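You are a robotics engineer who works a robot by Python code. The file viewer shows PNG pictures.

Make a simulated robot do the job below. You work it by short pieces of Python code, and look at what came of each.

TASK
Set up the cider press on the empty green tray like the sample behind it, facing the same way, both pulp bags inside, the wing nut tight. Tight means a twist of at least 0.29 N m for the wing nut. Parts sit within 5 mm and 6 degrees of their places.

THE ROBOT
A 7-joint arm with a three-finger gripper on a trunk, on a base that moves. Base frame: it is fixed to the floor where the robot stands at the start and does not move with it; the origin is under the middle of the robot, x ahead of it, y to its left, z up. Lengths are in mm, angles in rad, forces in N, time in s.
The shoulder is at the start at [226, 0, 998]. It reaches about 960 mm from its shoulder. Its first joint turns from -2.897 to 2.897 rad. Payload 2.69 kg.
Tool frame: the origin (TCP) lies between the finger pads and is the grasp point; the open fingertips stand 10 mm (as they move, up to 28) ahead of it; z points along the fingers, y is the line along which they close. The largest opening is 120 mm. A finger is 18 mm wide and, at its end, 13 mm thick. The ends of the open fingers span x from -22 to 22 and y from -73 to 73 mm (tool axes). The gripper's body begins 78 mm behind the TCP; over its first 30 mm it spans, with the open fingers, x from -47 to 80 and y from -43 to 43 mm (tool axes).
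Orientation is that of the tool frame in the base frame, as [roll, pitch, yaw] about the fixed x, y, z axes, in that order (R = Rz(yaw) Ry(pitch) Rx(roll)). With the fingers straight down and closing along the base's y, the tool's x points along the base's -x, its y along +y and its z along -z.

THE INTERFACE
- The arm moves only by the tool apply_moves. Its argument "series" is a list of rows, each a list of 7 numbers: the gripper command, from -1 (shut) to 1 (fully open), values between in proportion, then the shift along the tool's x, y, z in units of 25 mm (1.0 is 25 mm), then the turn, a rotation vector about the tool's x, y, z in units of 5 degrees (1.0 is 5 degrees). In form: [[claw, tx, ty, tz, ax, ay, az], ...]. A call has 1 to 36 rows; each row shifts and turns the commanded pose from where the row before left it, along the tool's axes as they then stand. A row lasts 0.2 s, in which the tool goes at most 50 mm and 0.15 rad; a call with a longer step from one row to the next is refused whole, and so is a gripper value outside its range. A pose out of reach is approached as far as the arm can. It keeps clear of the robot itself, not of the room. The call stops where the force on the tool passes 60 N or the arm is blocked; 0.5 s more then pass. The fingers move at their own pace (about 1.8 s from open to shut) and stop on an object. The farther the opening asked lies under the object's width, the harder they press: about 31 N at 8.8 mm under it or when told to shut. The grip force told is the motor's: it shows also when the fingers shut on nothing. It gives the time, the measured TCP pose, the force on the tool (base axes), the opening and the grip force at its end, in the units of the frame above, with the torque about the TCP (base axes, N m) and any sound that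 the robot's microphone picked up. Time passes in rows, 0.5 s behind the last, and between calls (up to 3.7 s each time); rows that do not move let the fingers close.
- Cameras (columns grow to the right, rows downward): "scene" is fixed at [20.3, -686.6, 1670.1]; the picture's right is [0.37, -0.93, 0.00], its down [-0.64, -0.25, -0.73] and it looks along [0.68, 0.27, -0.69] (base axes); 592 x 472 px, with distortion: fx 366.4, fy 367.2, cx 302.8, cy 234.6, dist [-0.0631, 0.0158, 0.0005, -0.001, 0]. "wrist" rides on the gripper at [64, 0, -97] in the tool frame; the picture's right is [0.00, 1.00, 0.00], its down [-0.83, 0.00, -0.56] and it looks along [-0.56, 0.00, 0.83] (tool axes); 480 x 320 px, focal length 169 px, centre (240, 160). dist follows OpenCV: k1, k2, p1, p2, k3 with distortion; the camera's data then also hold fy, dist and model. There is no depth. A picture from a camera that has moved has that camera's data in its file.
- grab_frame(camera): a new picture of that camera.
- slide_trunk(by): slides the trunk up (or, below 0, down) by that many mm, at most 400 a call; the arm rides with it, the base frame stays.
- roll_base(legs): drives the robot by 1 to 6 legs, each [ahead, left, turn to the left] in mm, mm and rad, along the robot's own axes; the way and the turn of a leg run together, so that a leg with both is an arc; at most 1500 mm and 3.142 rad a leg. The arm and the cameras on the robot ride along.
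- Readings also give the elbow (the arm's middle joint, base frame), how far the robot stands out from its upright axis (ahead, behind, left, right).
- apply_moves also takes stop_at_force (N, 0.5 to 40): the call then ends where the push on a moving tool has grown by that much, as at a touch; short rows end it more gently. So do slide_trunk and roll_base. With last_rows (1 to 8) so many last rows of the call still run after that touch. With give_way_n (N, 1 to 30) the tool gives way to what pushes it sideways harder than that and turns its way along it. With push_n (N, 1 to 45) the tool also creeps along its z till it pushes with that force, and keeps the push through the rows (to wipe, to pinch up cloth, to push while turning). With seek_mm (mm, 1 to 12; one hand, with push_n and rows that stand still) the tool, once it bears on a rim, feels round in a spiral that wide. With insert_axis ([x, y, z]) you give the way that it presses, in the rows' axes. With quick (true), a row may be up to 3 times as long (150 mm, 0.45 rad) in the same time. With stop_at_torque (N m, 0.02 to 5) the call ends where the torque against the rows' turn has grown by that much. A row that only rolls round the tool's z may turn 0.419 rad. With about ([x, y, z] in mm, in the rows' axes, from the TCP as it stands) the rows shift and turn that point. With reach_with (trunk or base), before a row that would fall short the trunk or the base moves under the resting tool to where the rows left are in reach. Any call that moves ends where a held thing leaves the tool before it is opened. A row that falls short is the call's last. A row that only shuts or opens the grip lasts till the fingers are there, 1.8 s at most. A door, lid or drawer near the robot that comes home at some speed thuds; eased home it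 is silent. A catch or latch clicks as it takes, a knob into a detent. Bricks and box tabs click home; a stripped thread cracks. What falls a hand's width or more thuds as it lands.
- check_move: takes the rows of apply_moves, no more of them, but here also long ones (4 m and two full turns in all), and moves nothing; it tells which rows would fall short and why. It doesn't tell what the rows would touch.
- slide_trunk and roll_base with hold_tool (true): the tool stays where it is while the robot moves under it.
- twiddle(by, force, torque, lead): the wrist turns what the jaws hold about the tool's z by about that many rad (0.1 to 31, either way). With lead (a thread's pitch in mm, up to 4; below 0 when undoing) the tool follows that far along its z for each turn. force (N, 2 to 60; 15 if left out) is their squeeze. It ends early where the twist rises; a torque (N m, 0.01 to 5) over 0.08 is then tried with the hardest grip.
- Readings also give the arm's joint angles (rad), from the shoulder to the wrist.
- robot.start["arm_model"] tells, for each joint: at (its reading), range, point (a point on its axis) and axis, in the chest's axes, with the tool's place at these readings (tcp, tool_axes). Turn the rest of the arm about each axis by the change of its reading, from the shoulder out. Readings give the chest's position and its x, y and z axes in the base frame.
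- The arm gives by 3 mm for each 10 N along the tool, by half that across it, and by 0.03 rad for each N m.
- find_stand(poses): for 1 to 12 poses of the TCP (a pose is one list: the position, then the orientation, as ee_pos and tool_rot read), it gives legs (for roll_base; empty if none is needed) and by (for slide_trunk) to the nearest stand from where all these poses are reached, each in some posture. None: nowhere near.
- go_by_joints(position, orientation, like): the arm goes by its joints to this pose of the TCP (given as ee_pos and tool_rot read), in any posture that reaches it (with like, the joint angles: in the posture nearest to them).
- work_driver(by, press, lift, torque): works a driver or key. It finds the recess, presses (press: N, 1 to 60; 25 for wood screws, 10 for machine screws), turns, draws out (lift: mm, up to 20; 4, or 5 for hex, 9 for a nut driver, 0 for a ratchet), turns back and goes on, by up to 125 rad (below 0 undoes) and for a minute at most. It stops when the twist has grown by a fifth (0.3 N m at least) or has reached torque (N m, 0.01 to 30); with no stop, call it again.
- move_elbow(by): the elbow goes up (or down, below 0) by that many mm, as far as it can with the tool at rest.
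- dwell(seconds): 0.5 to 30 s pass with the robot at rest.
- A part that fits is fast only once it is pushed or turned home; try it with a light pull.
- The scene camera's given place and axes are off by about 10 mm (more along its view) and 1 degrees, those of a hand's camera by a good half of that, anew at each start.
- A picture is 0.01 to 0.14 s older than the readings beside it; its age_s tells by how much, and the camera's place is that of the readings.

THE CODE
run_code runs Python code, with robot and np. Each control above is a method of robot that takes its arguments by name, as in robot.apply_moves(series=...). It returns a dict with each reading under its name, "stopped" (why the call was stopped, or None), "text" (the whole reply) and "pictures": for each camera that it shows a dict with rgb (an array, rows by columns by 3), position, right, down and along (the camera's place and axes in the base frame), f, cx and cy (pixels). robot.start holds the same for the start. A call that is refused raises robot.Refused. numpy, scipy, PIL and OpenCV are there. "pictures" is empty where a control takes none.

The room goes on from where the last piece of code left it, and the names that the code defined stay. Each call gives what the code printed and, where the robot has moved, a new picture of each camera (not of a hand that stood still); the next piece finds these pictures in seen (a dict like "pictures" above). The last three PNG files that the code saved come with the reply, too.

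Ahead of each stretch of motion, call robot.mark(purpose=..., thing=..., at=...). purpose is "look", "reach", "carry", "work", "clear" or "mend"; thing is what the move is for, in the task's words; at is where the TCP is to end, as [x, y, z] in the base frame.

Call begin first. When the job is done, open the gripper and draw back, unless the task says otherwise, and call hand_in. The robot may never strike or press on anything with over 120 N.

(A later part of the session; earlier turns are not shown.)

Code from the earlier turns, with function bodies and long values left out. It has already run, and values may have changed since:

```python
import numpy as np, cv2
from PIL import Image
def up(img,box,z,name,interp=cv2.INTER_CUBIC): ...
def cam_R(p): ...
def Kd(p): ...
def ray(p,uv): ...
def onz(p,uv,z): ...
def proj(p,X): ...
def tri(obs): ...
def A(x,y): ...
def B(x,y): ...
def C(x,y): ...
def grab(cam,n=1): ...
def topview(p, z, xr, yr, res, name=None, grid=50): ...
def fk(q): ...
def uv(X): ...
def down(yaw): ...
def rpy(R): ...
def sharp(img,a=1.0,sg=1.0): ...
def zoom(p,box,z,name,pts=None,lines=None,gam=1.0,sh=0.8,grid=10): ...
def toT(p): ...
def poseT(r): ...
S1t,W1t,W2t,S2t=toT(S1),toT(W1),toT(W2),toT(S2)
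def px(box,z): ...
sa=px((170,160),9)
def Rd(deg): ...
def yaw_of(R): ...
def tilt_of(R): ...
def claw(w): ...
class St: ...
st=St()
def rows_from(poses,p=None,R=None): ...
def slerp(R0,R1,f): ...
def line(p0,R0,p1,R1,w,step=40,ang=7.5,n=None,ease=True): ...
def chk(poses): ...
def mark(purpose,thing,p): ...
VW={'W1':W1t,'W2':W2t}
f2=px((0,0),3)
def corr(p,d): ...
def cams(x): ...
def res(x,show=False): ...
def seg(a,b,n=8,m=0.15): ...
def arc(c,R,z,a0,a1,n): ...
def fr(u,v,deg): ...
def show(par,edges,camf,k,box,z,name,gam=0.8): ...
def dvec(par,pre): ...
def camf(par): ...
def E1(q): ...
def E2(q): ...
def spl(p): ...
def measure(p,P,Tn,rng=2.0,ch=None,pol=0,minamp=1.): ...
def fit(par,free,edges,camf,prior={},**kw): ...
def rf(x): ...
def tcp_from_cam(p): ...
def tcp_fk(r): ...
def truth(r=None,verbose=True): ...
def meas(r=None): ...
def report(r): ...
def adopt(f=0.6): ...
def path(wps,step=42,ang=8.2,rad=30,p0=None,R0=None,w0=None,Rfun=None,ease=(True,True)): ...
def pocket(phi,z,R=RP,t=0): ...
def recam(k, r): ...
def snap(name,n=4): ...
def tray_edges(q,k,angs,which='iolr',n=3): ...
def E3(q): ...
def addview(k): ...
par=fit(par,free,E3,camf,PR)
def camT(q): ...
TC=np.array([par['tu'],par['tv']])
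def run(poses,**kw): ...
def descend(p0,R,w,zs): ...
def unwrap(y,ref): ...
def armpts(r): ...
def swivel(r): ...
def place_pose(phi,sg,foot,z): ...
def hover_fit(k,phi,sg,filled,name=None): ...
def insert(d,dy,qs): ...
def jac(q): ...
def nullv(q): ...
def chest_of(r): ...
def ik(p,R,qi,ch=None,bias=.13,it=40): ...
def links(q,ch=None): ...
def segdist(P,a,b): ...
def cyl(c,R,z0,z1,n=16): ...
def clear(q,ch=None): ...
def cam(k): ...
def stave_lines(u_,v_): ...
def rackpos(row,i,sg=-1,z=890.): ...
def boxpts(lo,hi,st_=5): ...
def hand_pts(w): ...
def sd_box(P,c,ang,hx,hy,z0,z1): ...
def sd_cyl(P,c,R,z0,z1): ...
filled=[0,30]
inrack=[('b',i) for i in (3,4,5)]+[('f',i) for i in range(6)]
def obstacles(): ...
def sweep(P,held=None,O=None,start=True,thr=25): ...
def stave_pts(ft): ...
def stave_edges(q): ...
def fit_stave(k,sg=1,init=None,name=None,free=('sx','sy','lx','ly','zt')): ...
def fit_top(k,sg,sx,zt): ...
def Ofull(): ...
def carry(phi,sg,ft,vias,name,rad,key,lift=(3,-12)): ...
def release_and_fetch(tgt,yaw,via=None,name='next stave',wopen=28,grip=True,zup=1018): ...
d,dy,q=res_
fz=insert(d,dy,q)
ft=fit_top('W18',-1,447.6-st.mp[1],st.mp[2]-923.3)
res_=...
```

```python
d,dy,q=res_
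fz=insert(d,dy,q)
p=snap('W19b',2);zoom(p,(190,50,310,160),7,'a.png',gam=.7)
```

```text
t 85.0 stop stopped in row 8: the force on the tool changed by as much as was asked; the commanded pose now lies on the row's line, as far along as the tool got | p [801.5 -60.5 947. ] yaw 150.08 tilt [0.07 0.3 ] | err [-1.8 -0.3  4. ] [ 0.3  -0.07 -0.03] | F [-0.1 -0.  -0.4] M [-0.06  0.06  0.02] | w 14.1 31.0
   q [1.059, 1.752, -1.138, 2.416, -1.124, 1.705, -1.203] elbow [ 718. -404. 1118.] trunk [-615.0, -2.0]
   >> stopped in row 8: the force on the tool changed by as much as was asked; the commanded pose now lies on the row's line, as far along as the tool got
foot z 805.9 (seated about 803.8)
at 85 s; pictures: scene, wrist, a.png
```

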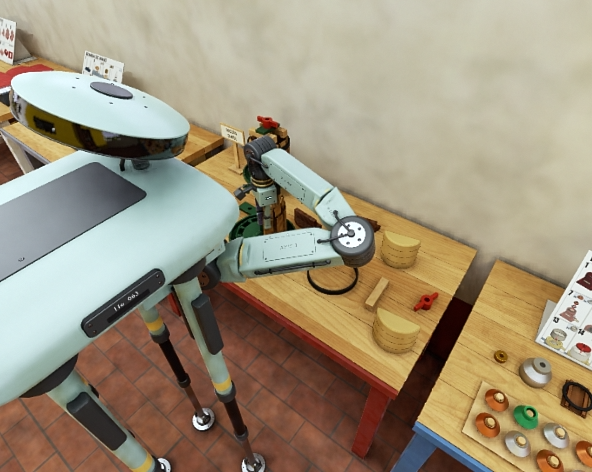

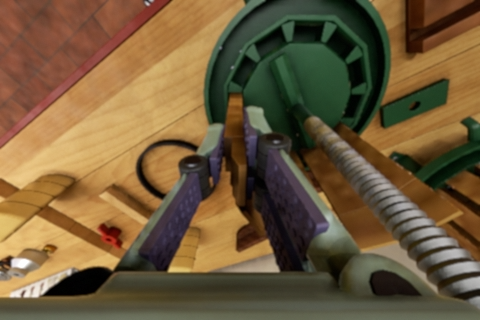

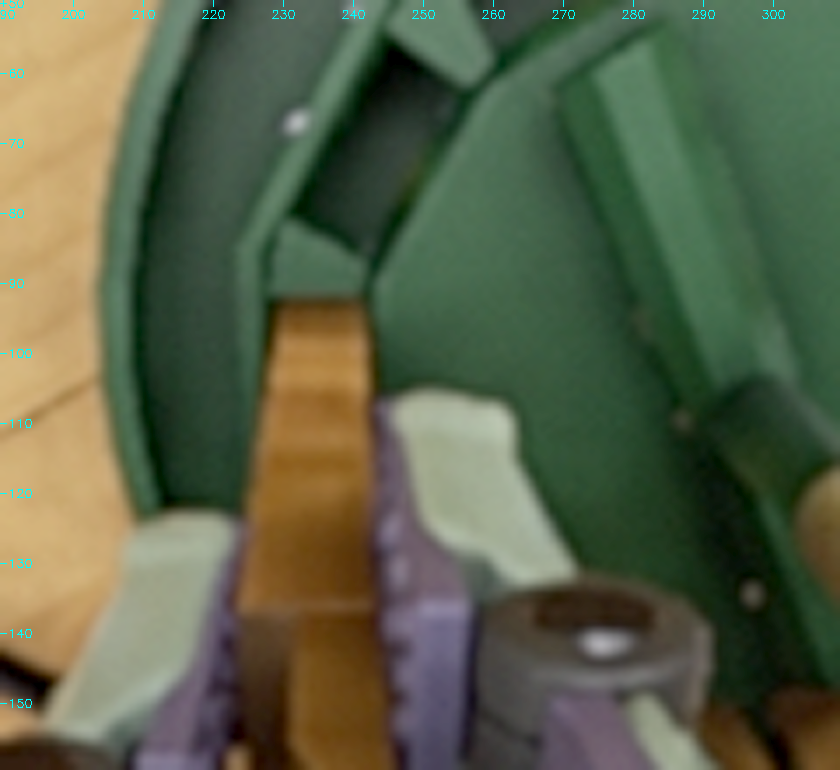

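```python
filled.append(240)
r=release_and_fetch(rackpos('f',5,z=890)+[0,1,0],89.8,via=[([770,0,1034],135),([780,150,1032],112),([788,390,1015],91)],name='seventh stave')
if r:
    inrack.remove(('f',5));p=snap('W20',3)
    ft=fit_top('W20',-1,447.8-st.mp[1],st.mp[2]-923.3);ft[1]=2.6;print(ft)
    adopt(.4)
    res_=carry(210,-1,ft,[([742,420],.05),([740,130],.7),(pocket(210,0,R=84,t=-30),1)],'seventh stave',[14,30,50,14],'W21',lift=(-4,0))
```

```text
clearance {'s270': (8.4, 1), 's240': (5.5, 1), 'f5': (6.9, 18)}
21 rows
t 91.0 stop None | p [788.9 449.6 893.2] yaw 89.83 tilt [-0.04  0.08] | err [ 0.6 -2.2  3.2] [0.08 0.04 0.03] | F [-1.  -0.9 -0.8] M [ 0.02  0.01 -0.01] | w 14.1 31.1
   q [-0.524, 1.806, -1.656, 1.213, -1.319, 1.574, 0.148] elbow [ 808.   90. 1121.] trunk [-615.0, -2.0]
(array([ 807.,   89., 1116.]), {'spindle': 45, 'basket': 61, 'sample': 210, 'rack': 147})
sx=-2.70(0.21)  zt=-30.46(0.26)
edges 3 off: []
[ -2.699   2.6   139.538]
16 rows, yaw 89.8 -> 119.9
clearance {'s240': (2.7, 16), 'f4': (6.6, 4), 'tray': (10.5, 16), 'rib': (12.2, 16)}
t 94.6 stop None | p [774.  -34.3 973.4] yaw 119.96 tilt [-0.2   0.02] | err [0.1 1.1 1.3] [0.02 0.2  0.03] | F [0.1 0.7 0.5] M [-0.01 -0.01  0.04] | w 14.1 31.6
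   q [0.972, 1.792, -1.044, 2.428, -1.019, 1.726, -0.545] elbow [ 736. -385. 1133.] trunk [-615.0, -2.0]
du=0.02(0.22)  dv=-0.77(0.19)  dz=-1.90(0.33)  ra=-0.02(0.06)  rb=0.03(0.07)  rc=-0.14(0.07)
edges 23 off: ['W21/60i:-0.48', 'W21/210r:none', 'W21/210r:none', 'W21/210r:none']
sx=-3.05(0.19)  sy=0.16(0.06)  lx=0.21(0.08)  ly=0.43(0.07)  zt=-29.99(0.26)
edges 7 off: []
foot in tool [ -2.53   1.21 140.01] | need radial -1.61 tang 0.69 dz -10.1 dyaw 0.11
at 95 s; pictures: scene, wrist, a.png
```

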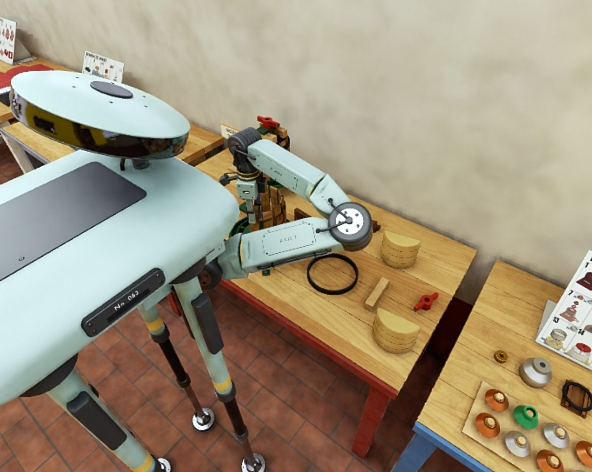

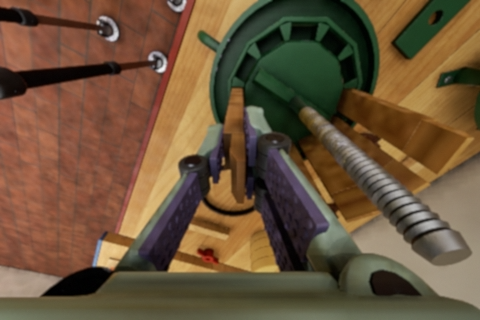

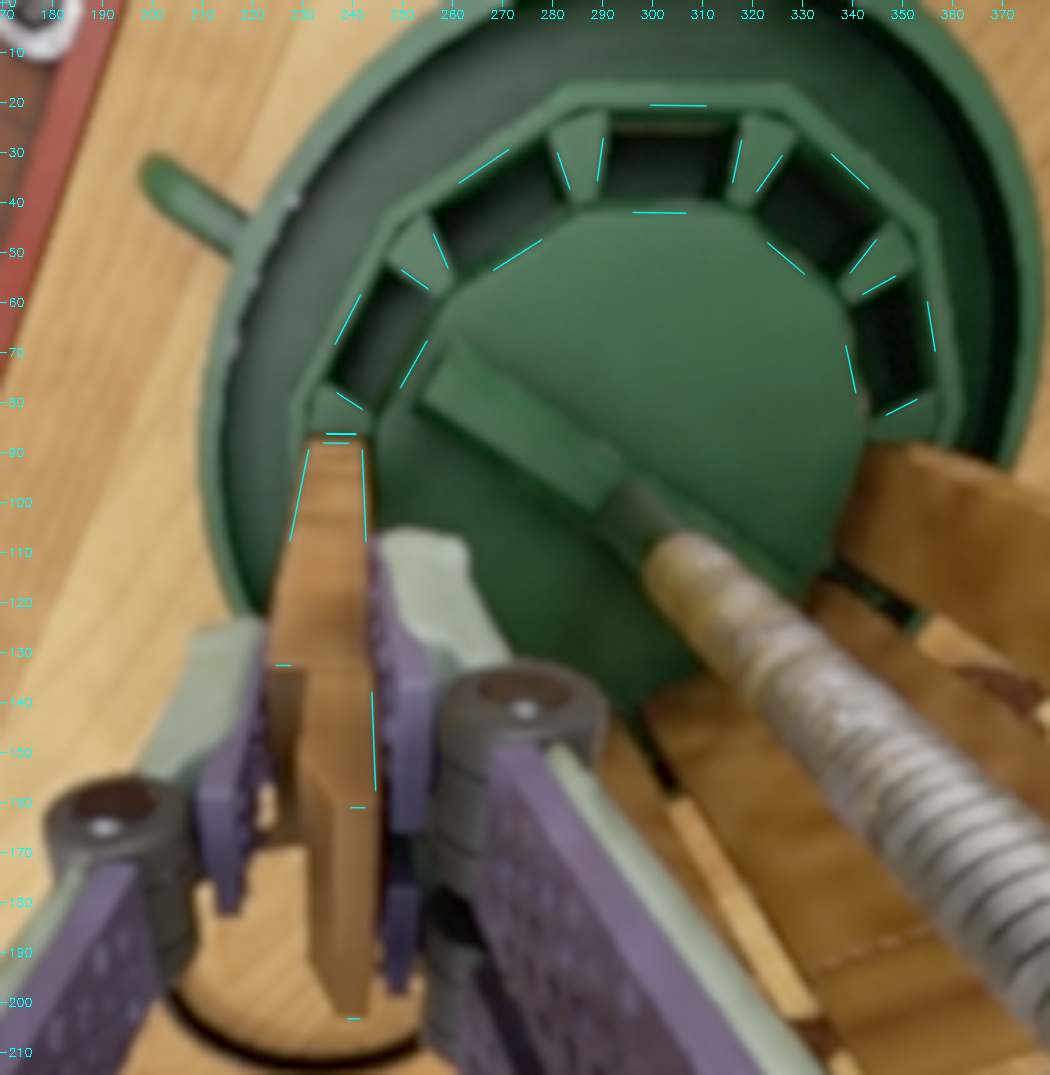

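```python
d,dy,q=res_
fz=insert(d,dy,q)
if abs(fz-805.5)<3:
    filled.append(210)
    r=release_and_fetch(rackpos('f',4,z=889)+[0,2,0],89.8,via=[([772,110,1034],108),([787,345,1015],91)],name='eighth stave')
    if r:
        inrack.remove(('f',4));p=snap('W22',3)
        ft=fit_top('W22',-1,401.6-st.mp[1],st.mp[2]-923.3);ft[1]=1.8;print(ft)
        adopt(.4)
        res_=carry(180,-1,ft,[([742,375],.05),([742,150],.7),(pocket(180,0,R=80,t=-32),1)],'eighth stave',[14,30,50,14],'W23',lift=(-4,0))
```

```text
t 96.9 stop stopped in row 8: the force on the tool changed by as much as was asked; the commanded pose now lies on the row's line, as far along as the tool got | p [775.9 -35.  945.5] yaw 119.85 tilt [-0.05  0.09] | err [0.2 0.3 5.6] [ 0.09  0.05 -0.19] | F [-0.1 -0.9 -0.2] M [ 0.    0.02 -0.02] | w 14.1 31.2
   q [0.977, 1.759, -1.117, 2.468, -1.096, 1.691, -0.538] elbow [ 737. -390. 1123.] trunk [-616.0, -3.0]
   >> stopped in row 8: the force on the tool changed by as much as was asked; the commanded pose now lies on the row's line, as far along as the tool got
foot z 805.5 (seated about 803.8)
clearance {'s240': (4.9, 1), 's210': (6.3, 1), 'f4': (6.9, 16)}
19 rows
t 102.9 stop None | p [787.2 407.9 890.6] yaw 89.77 tilt [-0.06 -0.03] | err [-1.1  1.1  1.6] [-0.03  0.06 -0.03] | F [0.2 0.1 2.7] M [-0.03  0.01  0.02] | w 14.1 30.9
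   q [-0.394, 1.834, -1.653, 1.41, -1.297, 1.534, 0.211] elbow [ 830.   49. 1130.] trunk [-616.0, -3.0]
(array([ 829.,   49., 1126.]), {'spindle': 18, 'basket': 69, 'sample': 207, 'rack': 148})
sx=-6.94(0.26)  zt=-32.84(0.28)
edges 3 off: ['W22/topn:-0.54']
[ -6.938   1.8   137.16 ]
14 rows, yaw 89.8 -> 89.9
clearance {'s210': (6.5, 14), 'f3': (5.5, 4), 'tray': (10.5, 14), 'rib': (5.1, 14)}
t 106.2 stop None | p [767.2   8.1 967.7] yaw 89.80 tilt [-0.01  0.13] | err [ 1.6 -0.5 -2. ] [ 0.13  0.01 -0.14] | F [ 0.5  0.  -0.9] M [-0.01  0.02  0.  ] | w 14.1 30.8
   q [0.815, 1.799, -1.077, 2.417, -1.047, 1.705, 0.119] elbow [ 774. -347. 1136.] trunk [-616.0, -3.0]
du=-0.97(0.21)  dv=-0.60(0.18)  dz=-1.42(0.36)  ra=-0.01(0.06)  rb=0.03(0.07)  rc=0.07(0.07)
edges 19 off: []
sx=-7.73(0.21)  sy=-0.08(0.07)  lx=0.56(0.09)  ly=0.91(0.07)  zt=-32.06(0.26)
edges 7 off: []
foot in tool [ -6.37   2.11 137.94] | need radial 0.87 tang -0.25 dz -7.0 dyaw 0.07
at 106 s; pictures: scene, wrist, a.png
```

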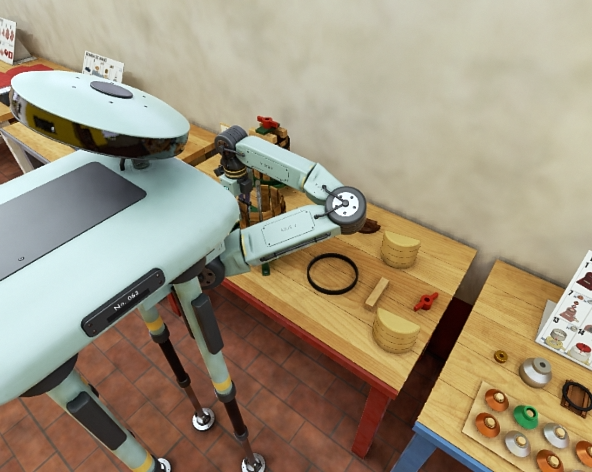

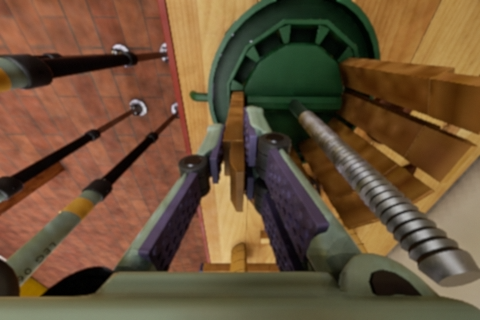

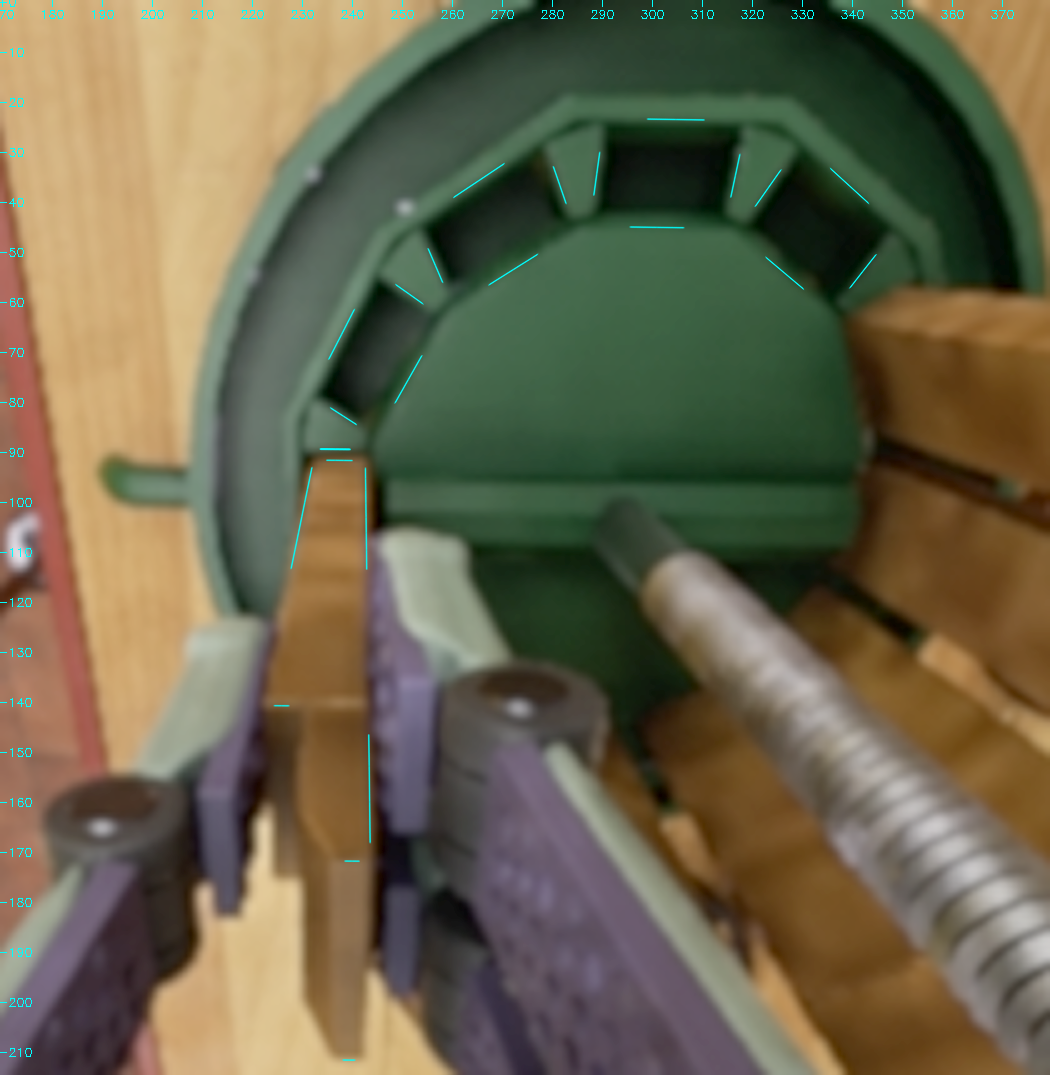

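```python
Sx=toT(grab('scene',8));VW['S3']=Sx
zoom(Sx,(365,222,435,280),14,'a.png',sh=.3,gam=1.2)
zoom(Sx,(362,298,432,362),14,'b.png',sh=.3,gam=1.2)
i1=zoom(VW['W17'],(35,165,145,240),6,None,sh=.8);i2=zoom(VW['W19'],(0,160,110,235),6,None,sh=.8)
i3=zoom(VW['W19'],(140,200,250,275),6,None,sh=.8);i4=zoom(VW['W10'],(30,200,140,275),6,None,sh=.8)
Image.fromarray(np.vstack([np.hstack([i1,i2]),np.hstack([i3,i4])])).save('c.png')
```

```text
at 106 s; pictures: a.png, b.png, c.png
```

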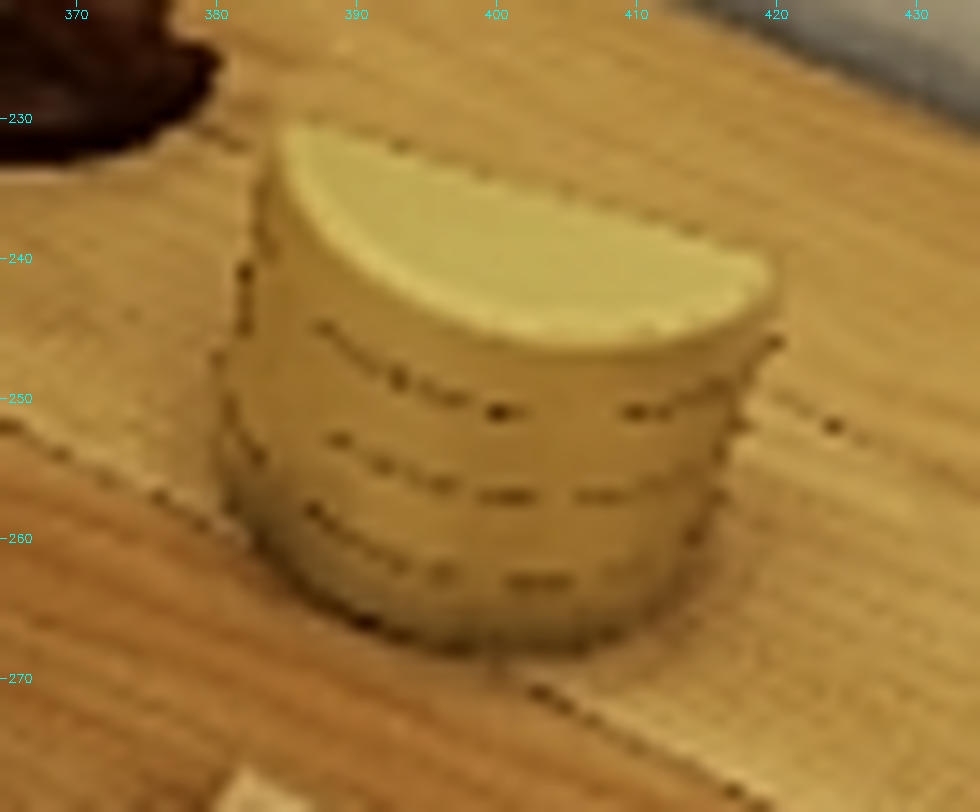

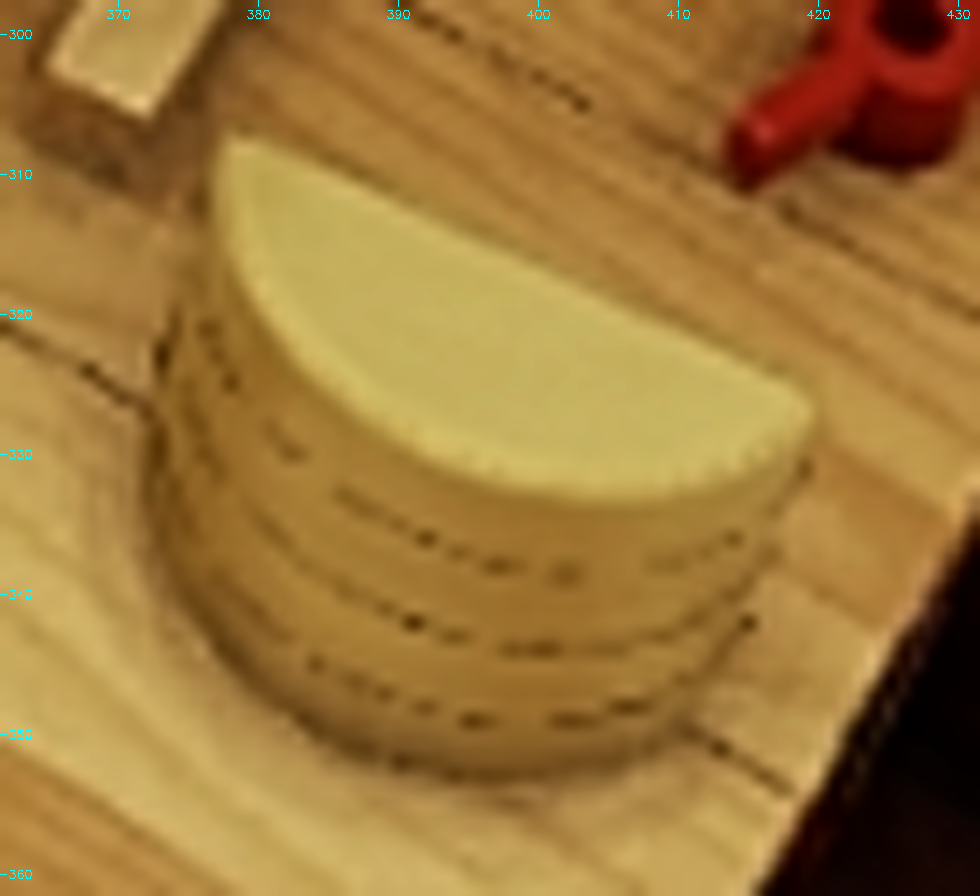

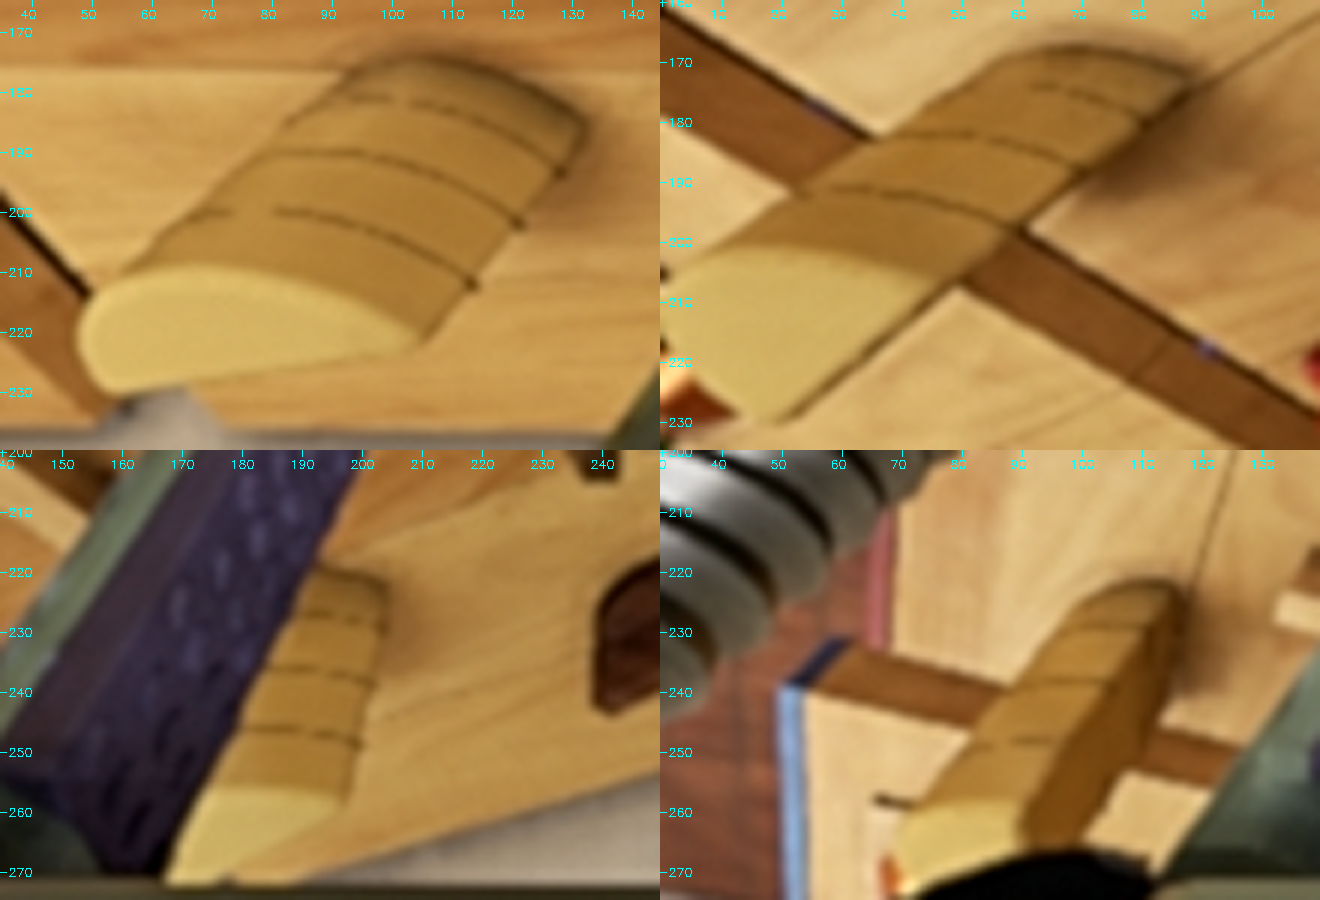

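```python
# scene camera from wrist-measured points
def wtri(obs): return tri([(cam(k),o) for k,o in obs.items()])
Pk=[((TC[0],TC[1],1040.2),sa(788,190)),((973.5,191.5,755),sa(718,437)),
    (pocket(180,821.5),sa(698,768)),(pocket(270,821.5),sa(993,738)),(pocket(0,821.5),sa(968,555)),(pocket(90,821.5),sa(685,575))]
zoom(VW['W17'],(0,55,200,165),6,'a.png',sh=.8)
zoom(S1t,(290,185,445,320),8,'b.png',sh=.3)
zoom(VW['W7'],(280,45,460,230),6,'c.png',sh=.8,gam=.7)
print(wtri({'W17':(105,221),'W19':(197.5,258.5)}),wtri({'W17':(54,229.5),'W19':(173,272)}))
print(wtri({'W19':(47,207.5),'W10':(93,266)}))
```

```text
(array([1074.863, -336.372,  857.28 ]), [1.2, 1.2]) (array([1057.29 , -393.604,  885.452]), [5.7, 5.7])
(array([ 797.118, -499.515,  848.25 ]), [8.9, 8.9])
at 106 s; pictures: a.png, b.png, c.png
```

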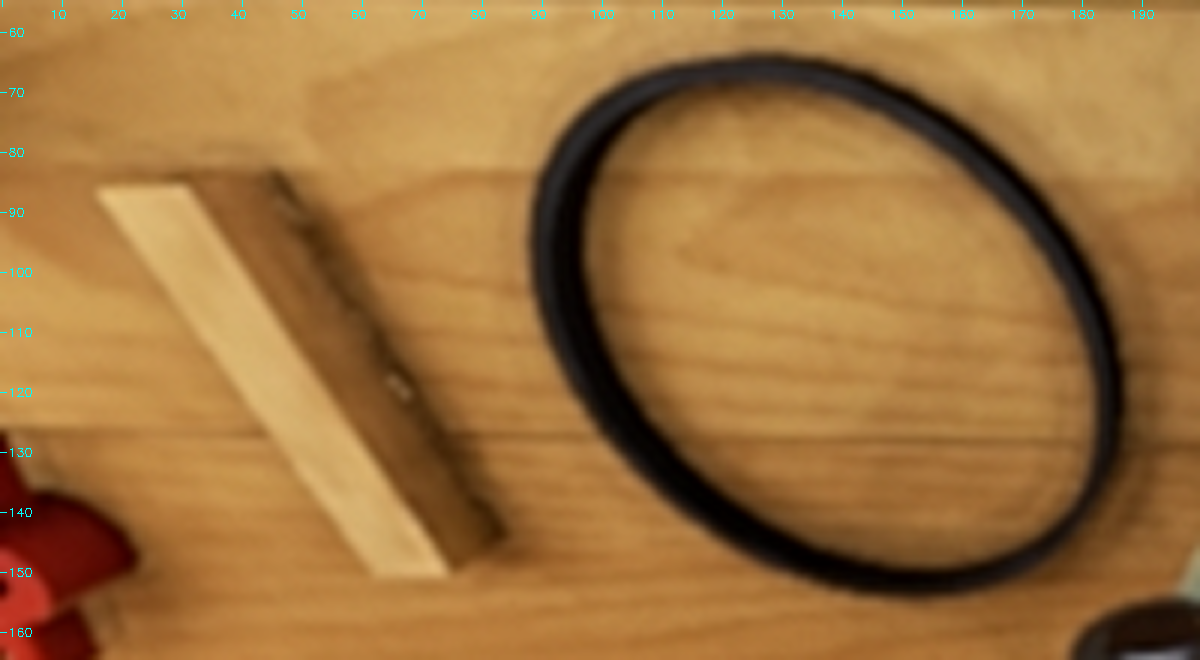

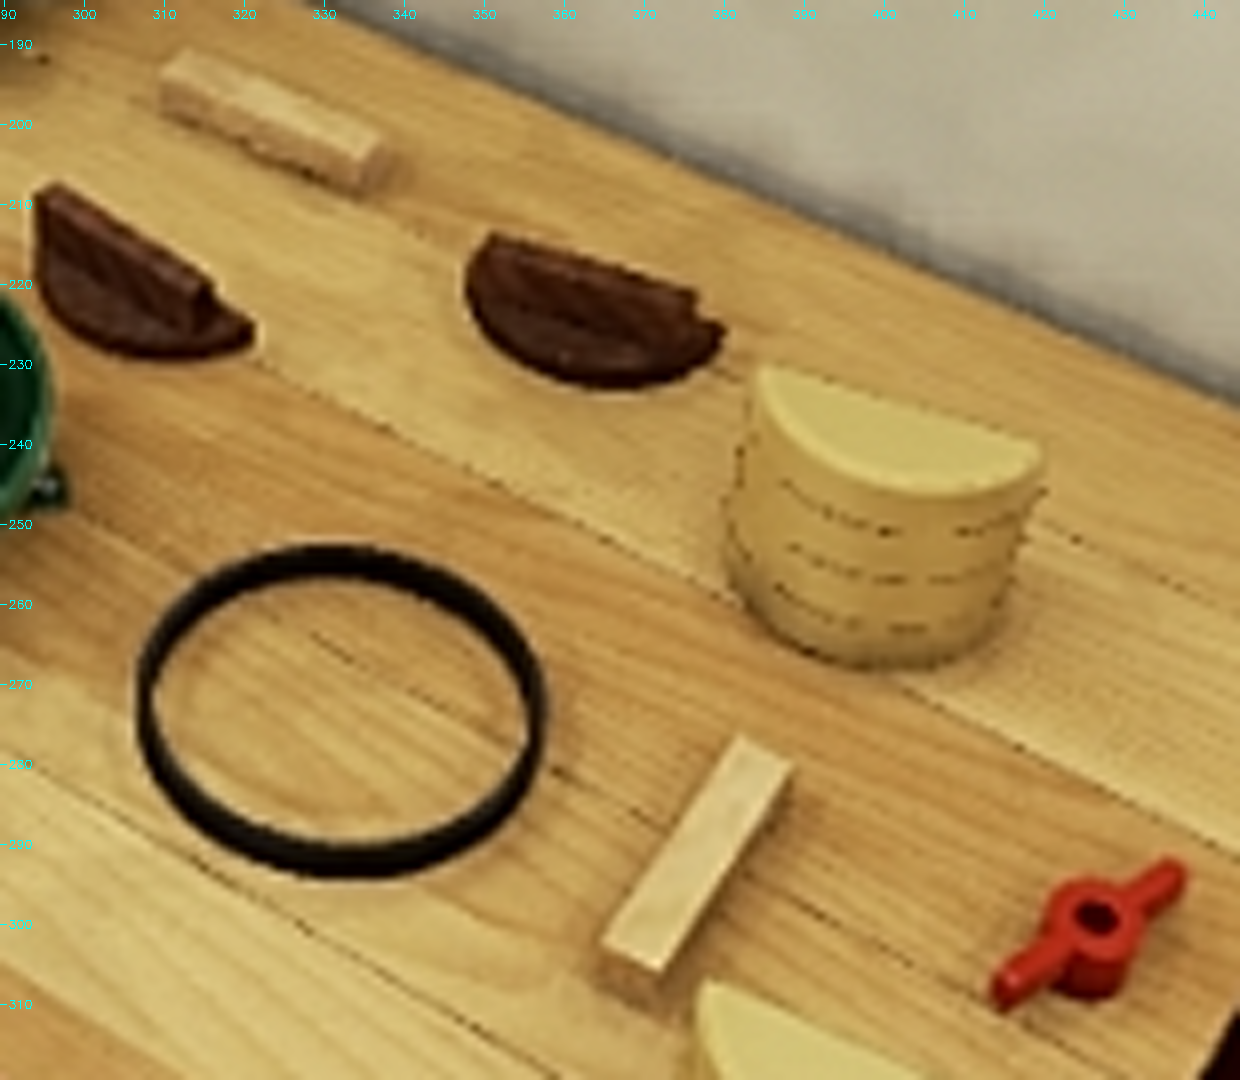

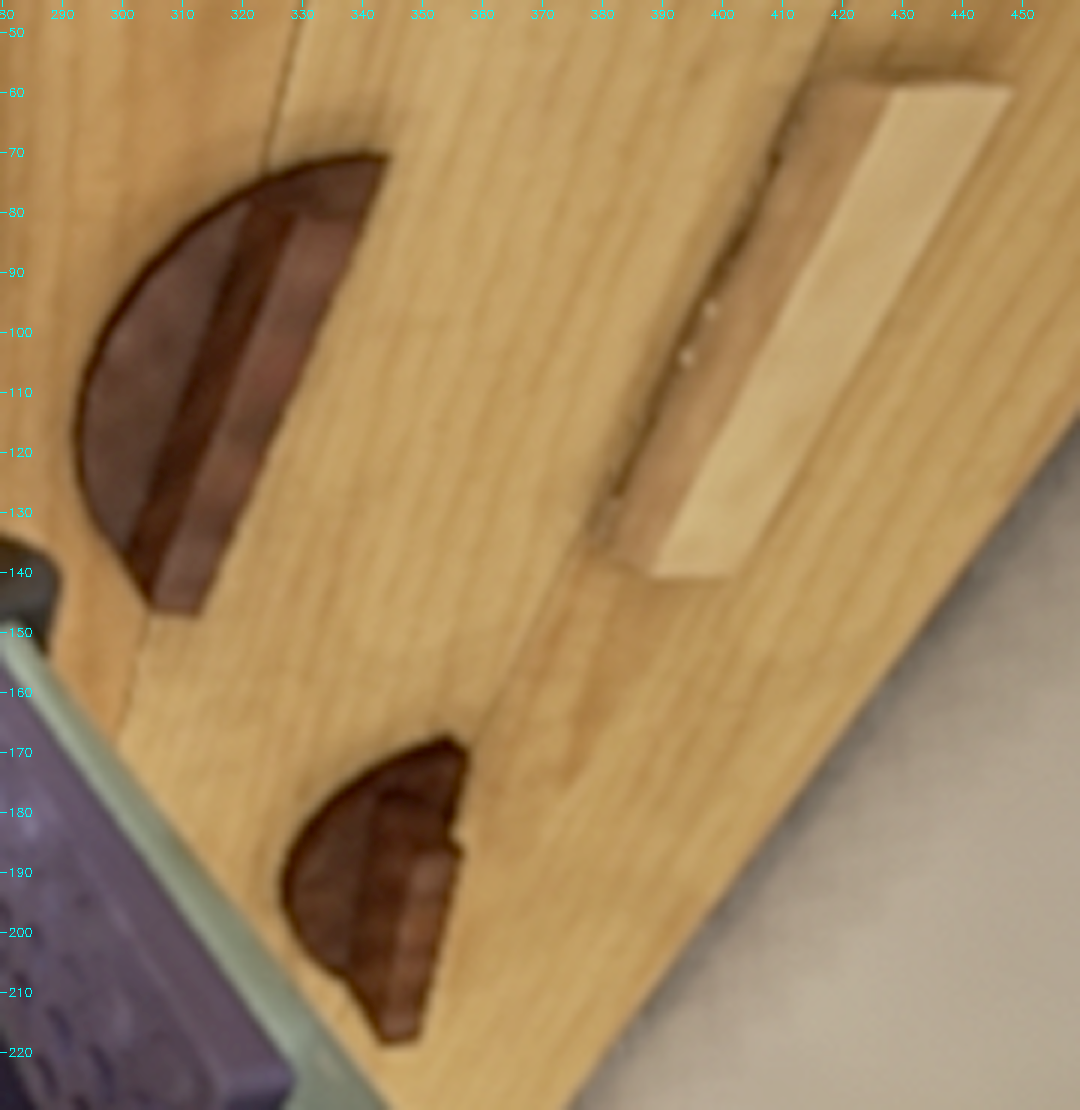

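```python
a17=px((0,55),6);sB=px((290,185),8);a7=px((280,45),6)
def on(k,pix,z): return onz(cam(k),pix,z)
for z in (770,775,780):
    print(z,[on('W17',a17(*q_),z)[:2].round(1) for q_ in ((95,187),(185,185),(450,574),(375,577))])
    print(z,[on('W7',a7(*q_),z)[:2].round(1) for q_ in ((893,90),(1013,90),(730,577),(650,577))])
print(wtri({'W17':a17(95,187),'W2':f2(93,223)}),wtri({'W17':a17(450,574),'W2':f2(220,371)}))
print(wtri({'W7':a7(893,90),'W2':f2(711,549)}),wtri({'W7':a7(650,577),'W2':f2(605,550)}))
zoom(VW['W13'],(0,20,200,200),6,'a.png',sh=.8,gam=.7)
zoom(VW['W15'],(40,0,220,190),6,'b.png',sh=.8,gam=.7)
```

```text
770 [array([ 840.8, -439.4]), array([ 840. , -414.6]), array([ 963.2, -408.1]), array([ 964.7, -434.2])]
770 [array([1182.7,   46. ]), array([1210.2,   46.2]), array([1212.4,  -78. ]), array([1188.6,  -78.1])]
775 [array([ 839.8, -433.3]), array([ 839. , -408.9]), array([ 960.1, -402.5]), array([ 961.6, -428.2])]
775 [array([1177.9,   46.3]), array([1204.8,   46.5]), array([1207. ,  -75.5]), array([1183.7,  -75.6])]
780 [array([ 838.8, -427.2]), array([ 838. , -403.2]), array([ 957.1, -396.9]), array([ 958.5, -422.1])]
780 [array([1173. ,   46.5]), array([1199.5,   46.7]), array([1201.6,  -72.9]), array([1178.7,  -73. ])]
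(array([ 836.9  , -416.76 ,  788.735]), [0.3, 0.3]) (array([ 959.625, -400.356,  775.732]), [0.9, 0.9])
(array([1172.993,   46.866,  780.241]), [0.4, 0.4]) (array([1179.616,  -74.886,  776.639]), [1.9, 1.9])
at 106 s; pictures: a.png, b.png
```

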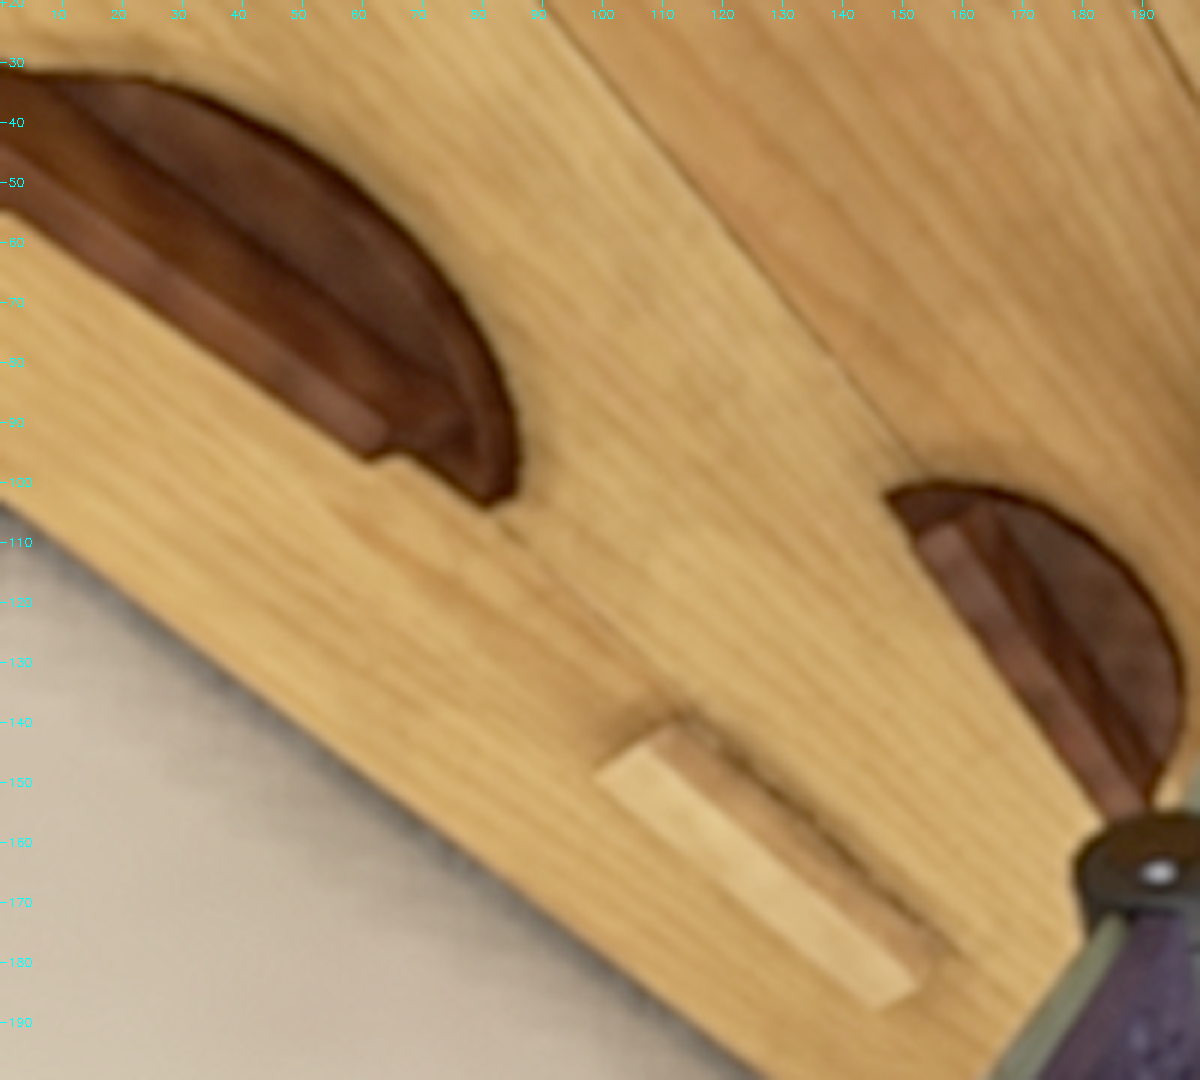

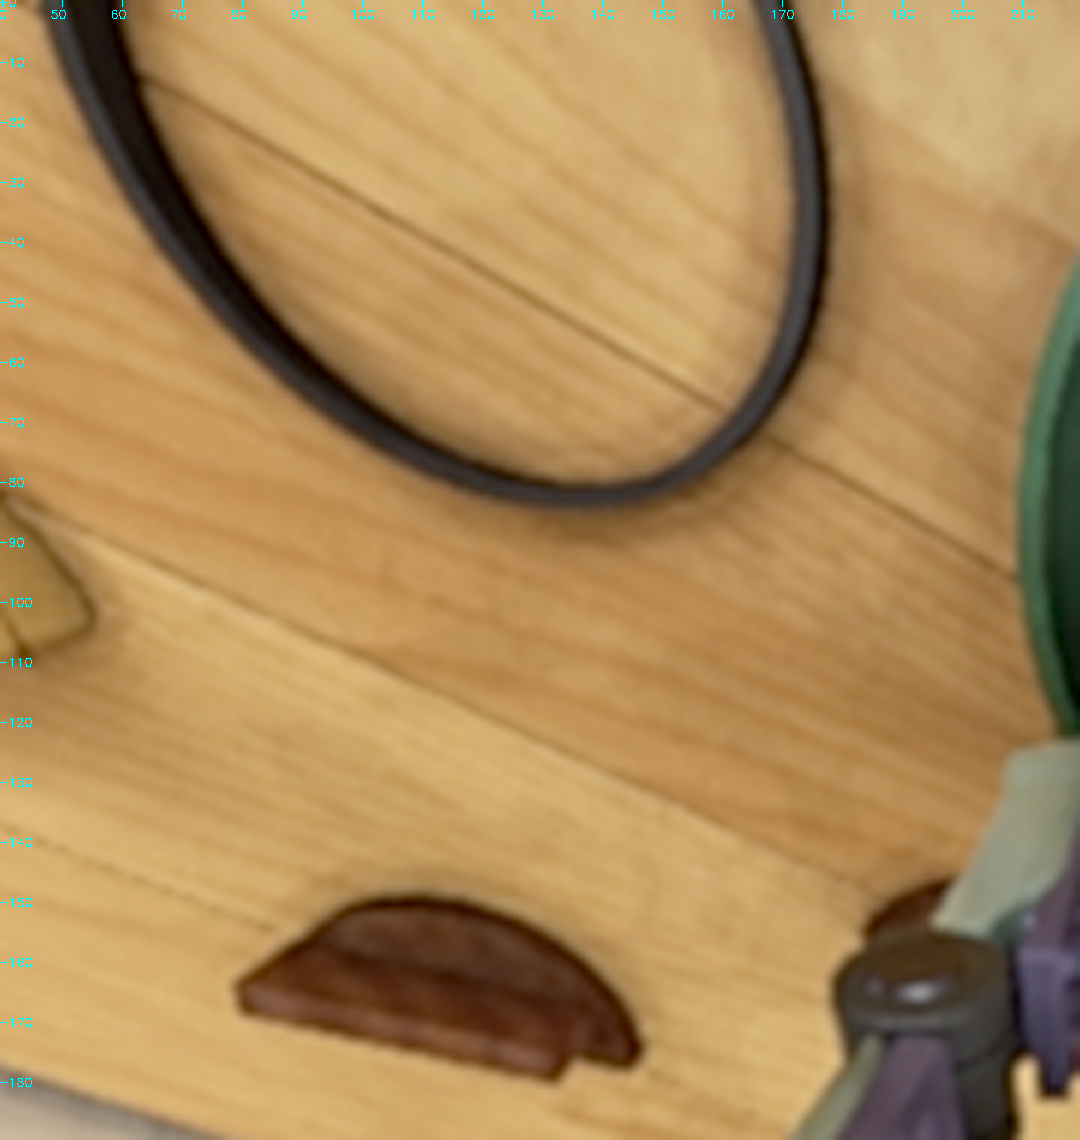

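```python
def sil(k,P,Tn,z0,z1,inward=False):
    cp=VW[k]['position'];N=np.stack([Tn[:,1],-Tn[:,0]],1)*(-1 if inward else 1)   # outline runs CCW
    P=P.copy();facing=((cp[:2]-P[:,:2])*N).sum(1)>0;P[:,2]=np.where(facing,z0,z1);return P,Tn
def rect_edges(F,a0,a1,b0,b1,z,n=(5,5)):
    c=[(a0,b0),(a1,b0),(a1,b1),(a0,b1)]
    return [seg(F(*c[i],z),F(*c[(i+1)%4],z),n[i%2],.2) for i in range(4)]
def Darc(q,pre,R,z,a0,a1,n):  # D: centre of circle (u,v), heading a of the curved side
    return arc((q[pre+'u'],q[pre+'v']),R,z,q[pre+'a']+a0,q[pre+'a']+a1,n)
op=dict(par);op['views']=['W2','W3','W6','W7','W10','W13','W15','W17','W19','W21','S1']
op.update(zt=746,k1u=898.5,k1v=-413,k1a=3,k2u=1189.5,k2v=-14,k2a=91,kL2=60.5,kW2=12.3,kz2=777,
 hu=889,hv=-262,hRi=81,hRo=86,hz=762,
 d1u=1069,d1v=-20,d1a=174,d2u=1181,d2v=-226,d2a=195,dR=65,d0=9,dz=757,c0=20,c1=33,cL=48,cz=783,
 g1u=812,g1v=-528,g1a=188,g2u=1098,g2v=-390,g2a=197,gR=64,g0=10,gz=857)
def E4(q):
    E=[];zt=q['zt']
    for pre,ks in (('k1',('W2','W17','S1')),('k2',('W2','W6','W7','W13','W10','S1'))):
        F=fr(q[pre+'u'],q[pre+'v'],q[pre+'a'])
        for k in ks:
            for i,e in enumerate(rect_edges(F,-q['kL2'],q['kL2'],-q['kW2'],q['kW2'],q['kz2'],(6,2))): E.append((k,pre+str(i),e,dict(ch=[0,.3,1])))
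    for k in ('W2','W15','W17','S1'):
        H=(q['hu'],q['hv'])
        for a0 in range(0,360,90):
            E.append((k,'ho%d'%a0,sil(k,*arc(H,q['hRo'],0,a0,a0+80,9),zt,q['hz']),dict(ch=[1,0,0],pol=0)))
            E.append((k,'hi%d'%a0,sil(k,*arc(H,q['hRi'],0,a0,a0+80,9),zt,q['hz'],True),dict(ch=[1,0,0],pol=0)))
    for pre,ks in (('d1',('W2','W3','W6','W7','W13','S1')),('d2',('W2','W3','W6','W7','W13','W15','S1'))):
        F=fr(q[pre+'u'],q[pre+'v'],q[pre+'a'])
        for k in ks:
            E.append((k,pre+'arc',sil(k,*Darc(q,pre,q['dR'],0,-50,50,10),zt,q['dz']),dict(ch=[1,0,0])))
            E.append((k,pre+'cb',seg(F(q['c0'],q['cL'],q['cz']),F(q['c0'],-q['cL'],q['cz']),6,.2),dict(ch=[1,0,0])))
            if k in('W7','W13'):
                E.append((k,pre+'cf',seg(F(q['c1'],q['cL'],q['cz']),F(q['c1'],-q['cL'],q['cz']),6,.2),dict(ch=[0,.3,1],minamp=.2)))
    for pre,ks in (('g1',('S1','W19')),('g2',('S1','W17'))):
        F=fr(q[pre+'u'],q[pre+'v'],q[pre+'a'])
        for k in ks:
            E.append((k,pre+'arc',Darc(q,pre,q['gR'],q['gz'],-70,70,14),dict(ch=[0,.5,1])))
            E.append((k,pre+'fl',seg(F(q['g0'],55,q['gz']),F(q['g0'],-55,q['gz']),8,.1),dict(ch=[0,1,0])))
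    T=(q['tu'],q['tv'])
    E+=tray_edges(q,'S1',[120,150,180,210,240,270,300,330],n=2)
    E.append(('S1','rim',arc(T,q['rimR'],q['rimz'],-60,120,20),dict(ch=[1,0,0])))
    F=fr(q['pu'],q['pv'],q['pa'])
    E.append(('S1','pl',seg(F(q['pW'],0,q['pz']),F(q['pW'],q['pL'],q['pz']),4),dict(ch=[1,0,0])));E.append(('S1','pl',seg(F(-q['pW'],q['pL'],q['pz']),F(q['pW'],q['pL'],q['pz']),4),dict(ch=[1,0,0])))
    return E
def multi(q,edges,specs,name,gam=.75):
    ims=[show(q,edges,camf,k,box,z,None,gam=gam) for k,box,z in specs]
    H=max(i.shape[0] for i in ims);ims=[np.pad(i,((0,H-i.shape[0]),(0,4),(0,0))) for i in ims]
    Image.fromarray(np.hstack(ims)).save(name)
show(op,E4,camf,'S1',(220,180,445,345),6,'a.png')
multi(op,E4,[('W7',(280,45,460,230),4),('W13',(0,20,200,200),4)],'b.png')
multi(op,E4,[('W17',(0,55,200,240),4),('W2',(20,40,260,200),3)],'c.png')
```

```text
at 106 s; pictures: a.png, b.png, c.png
```

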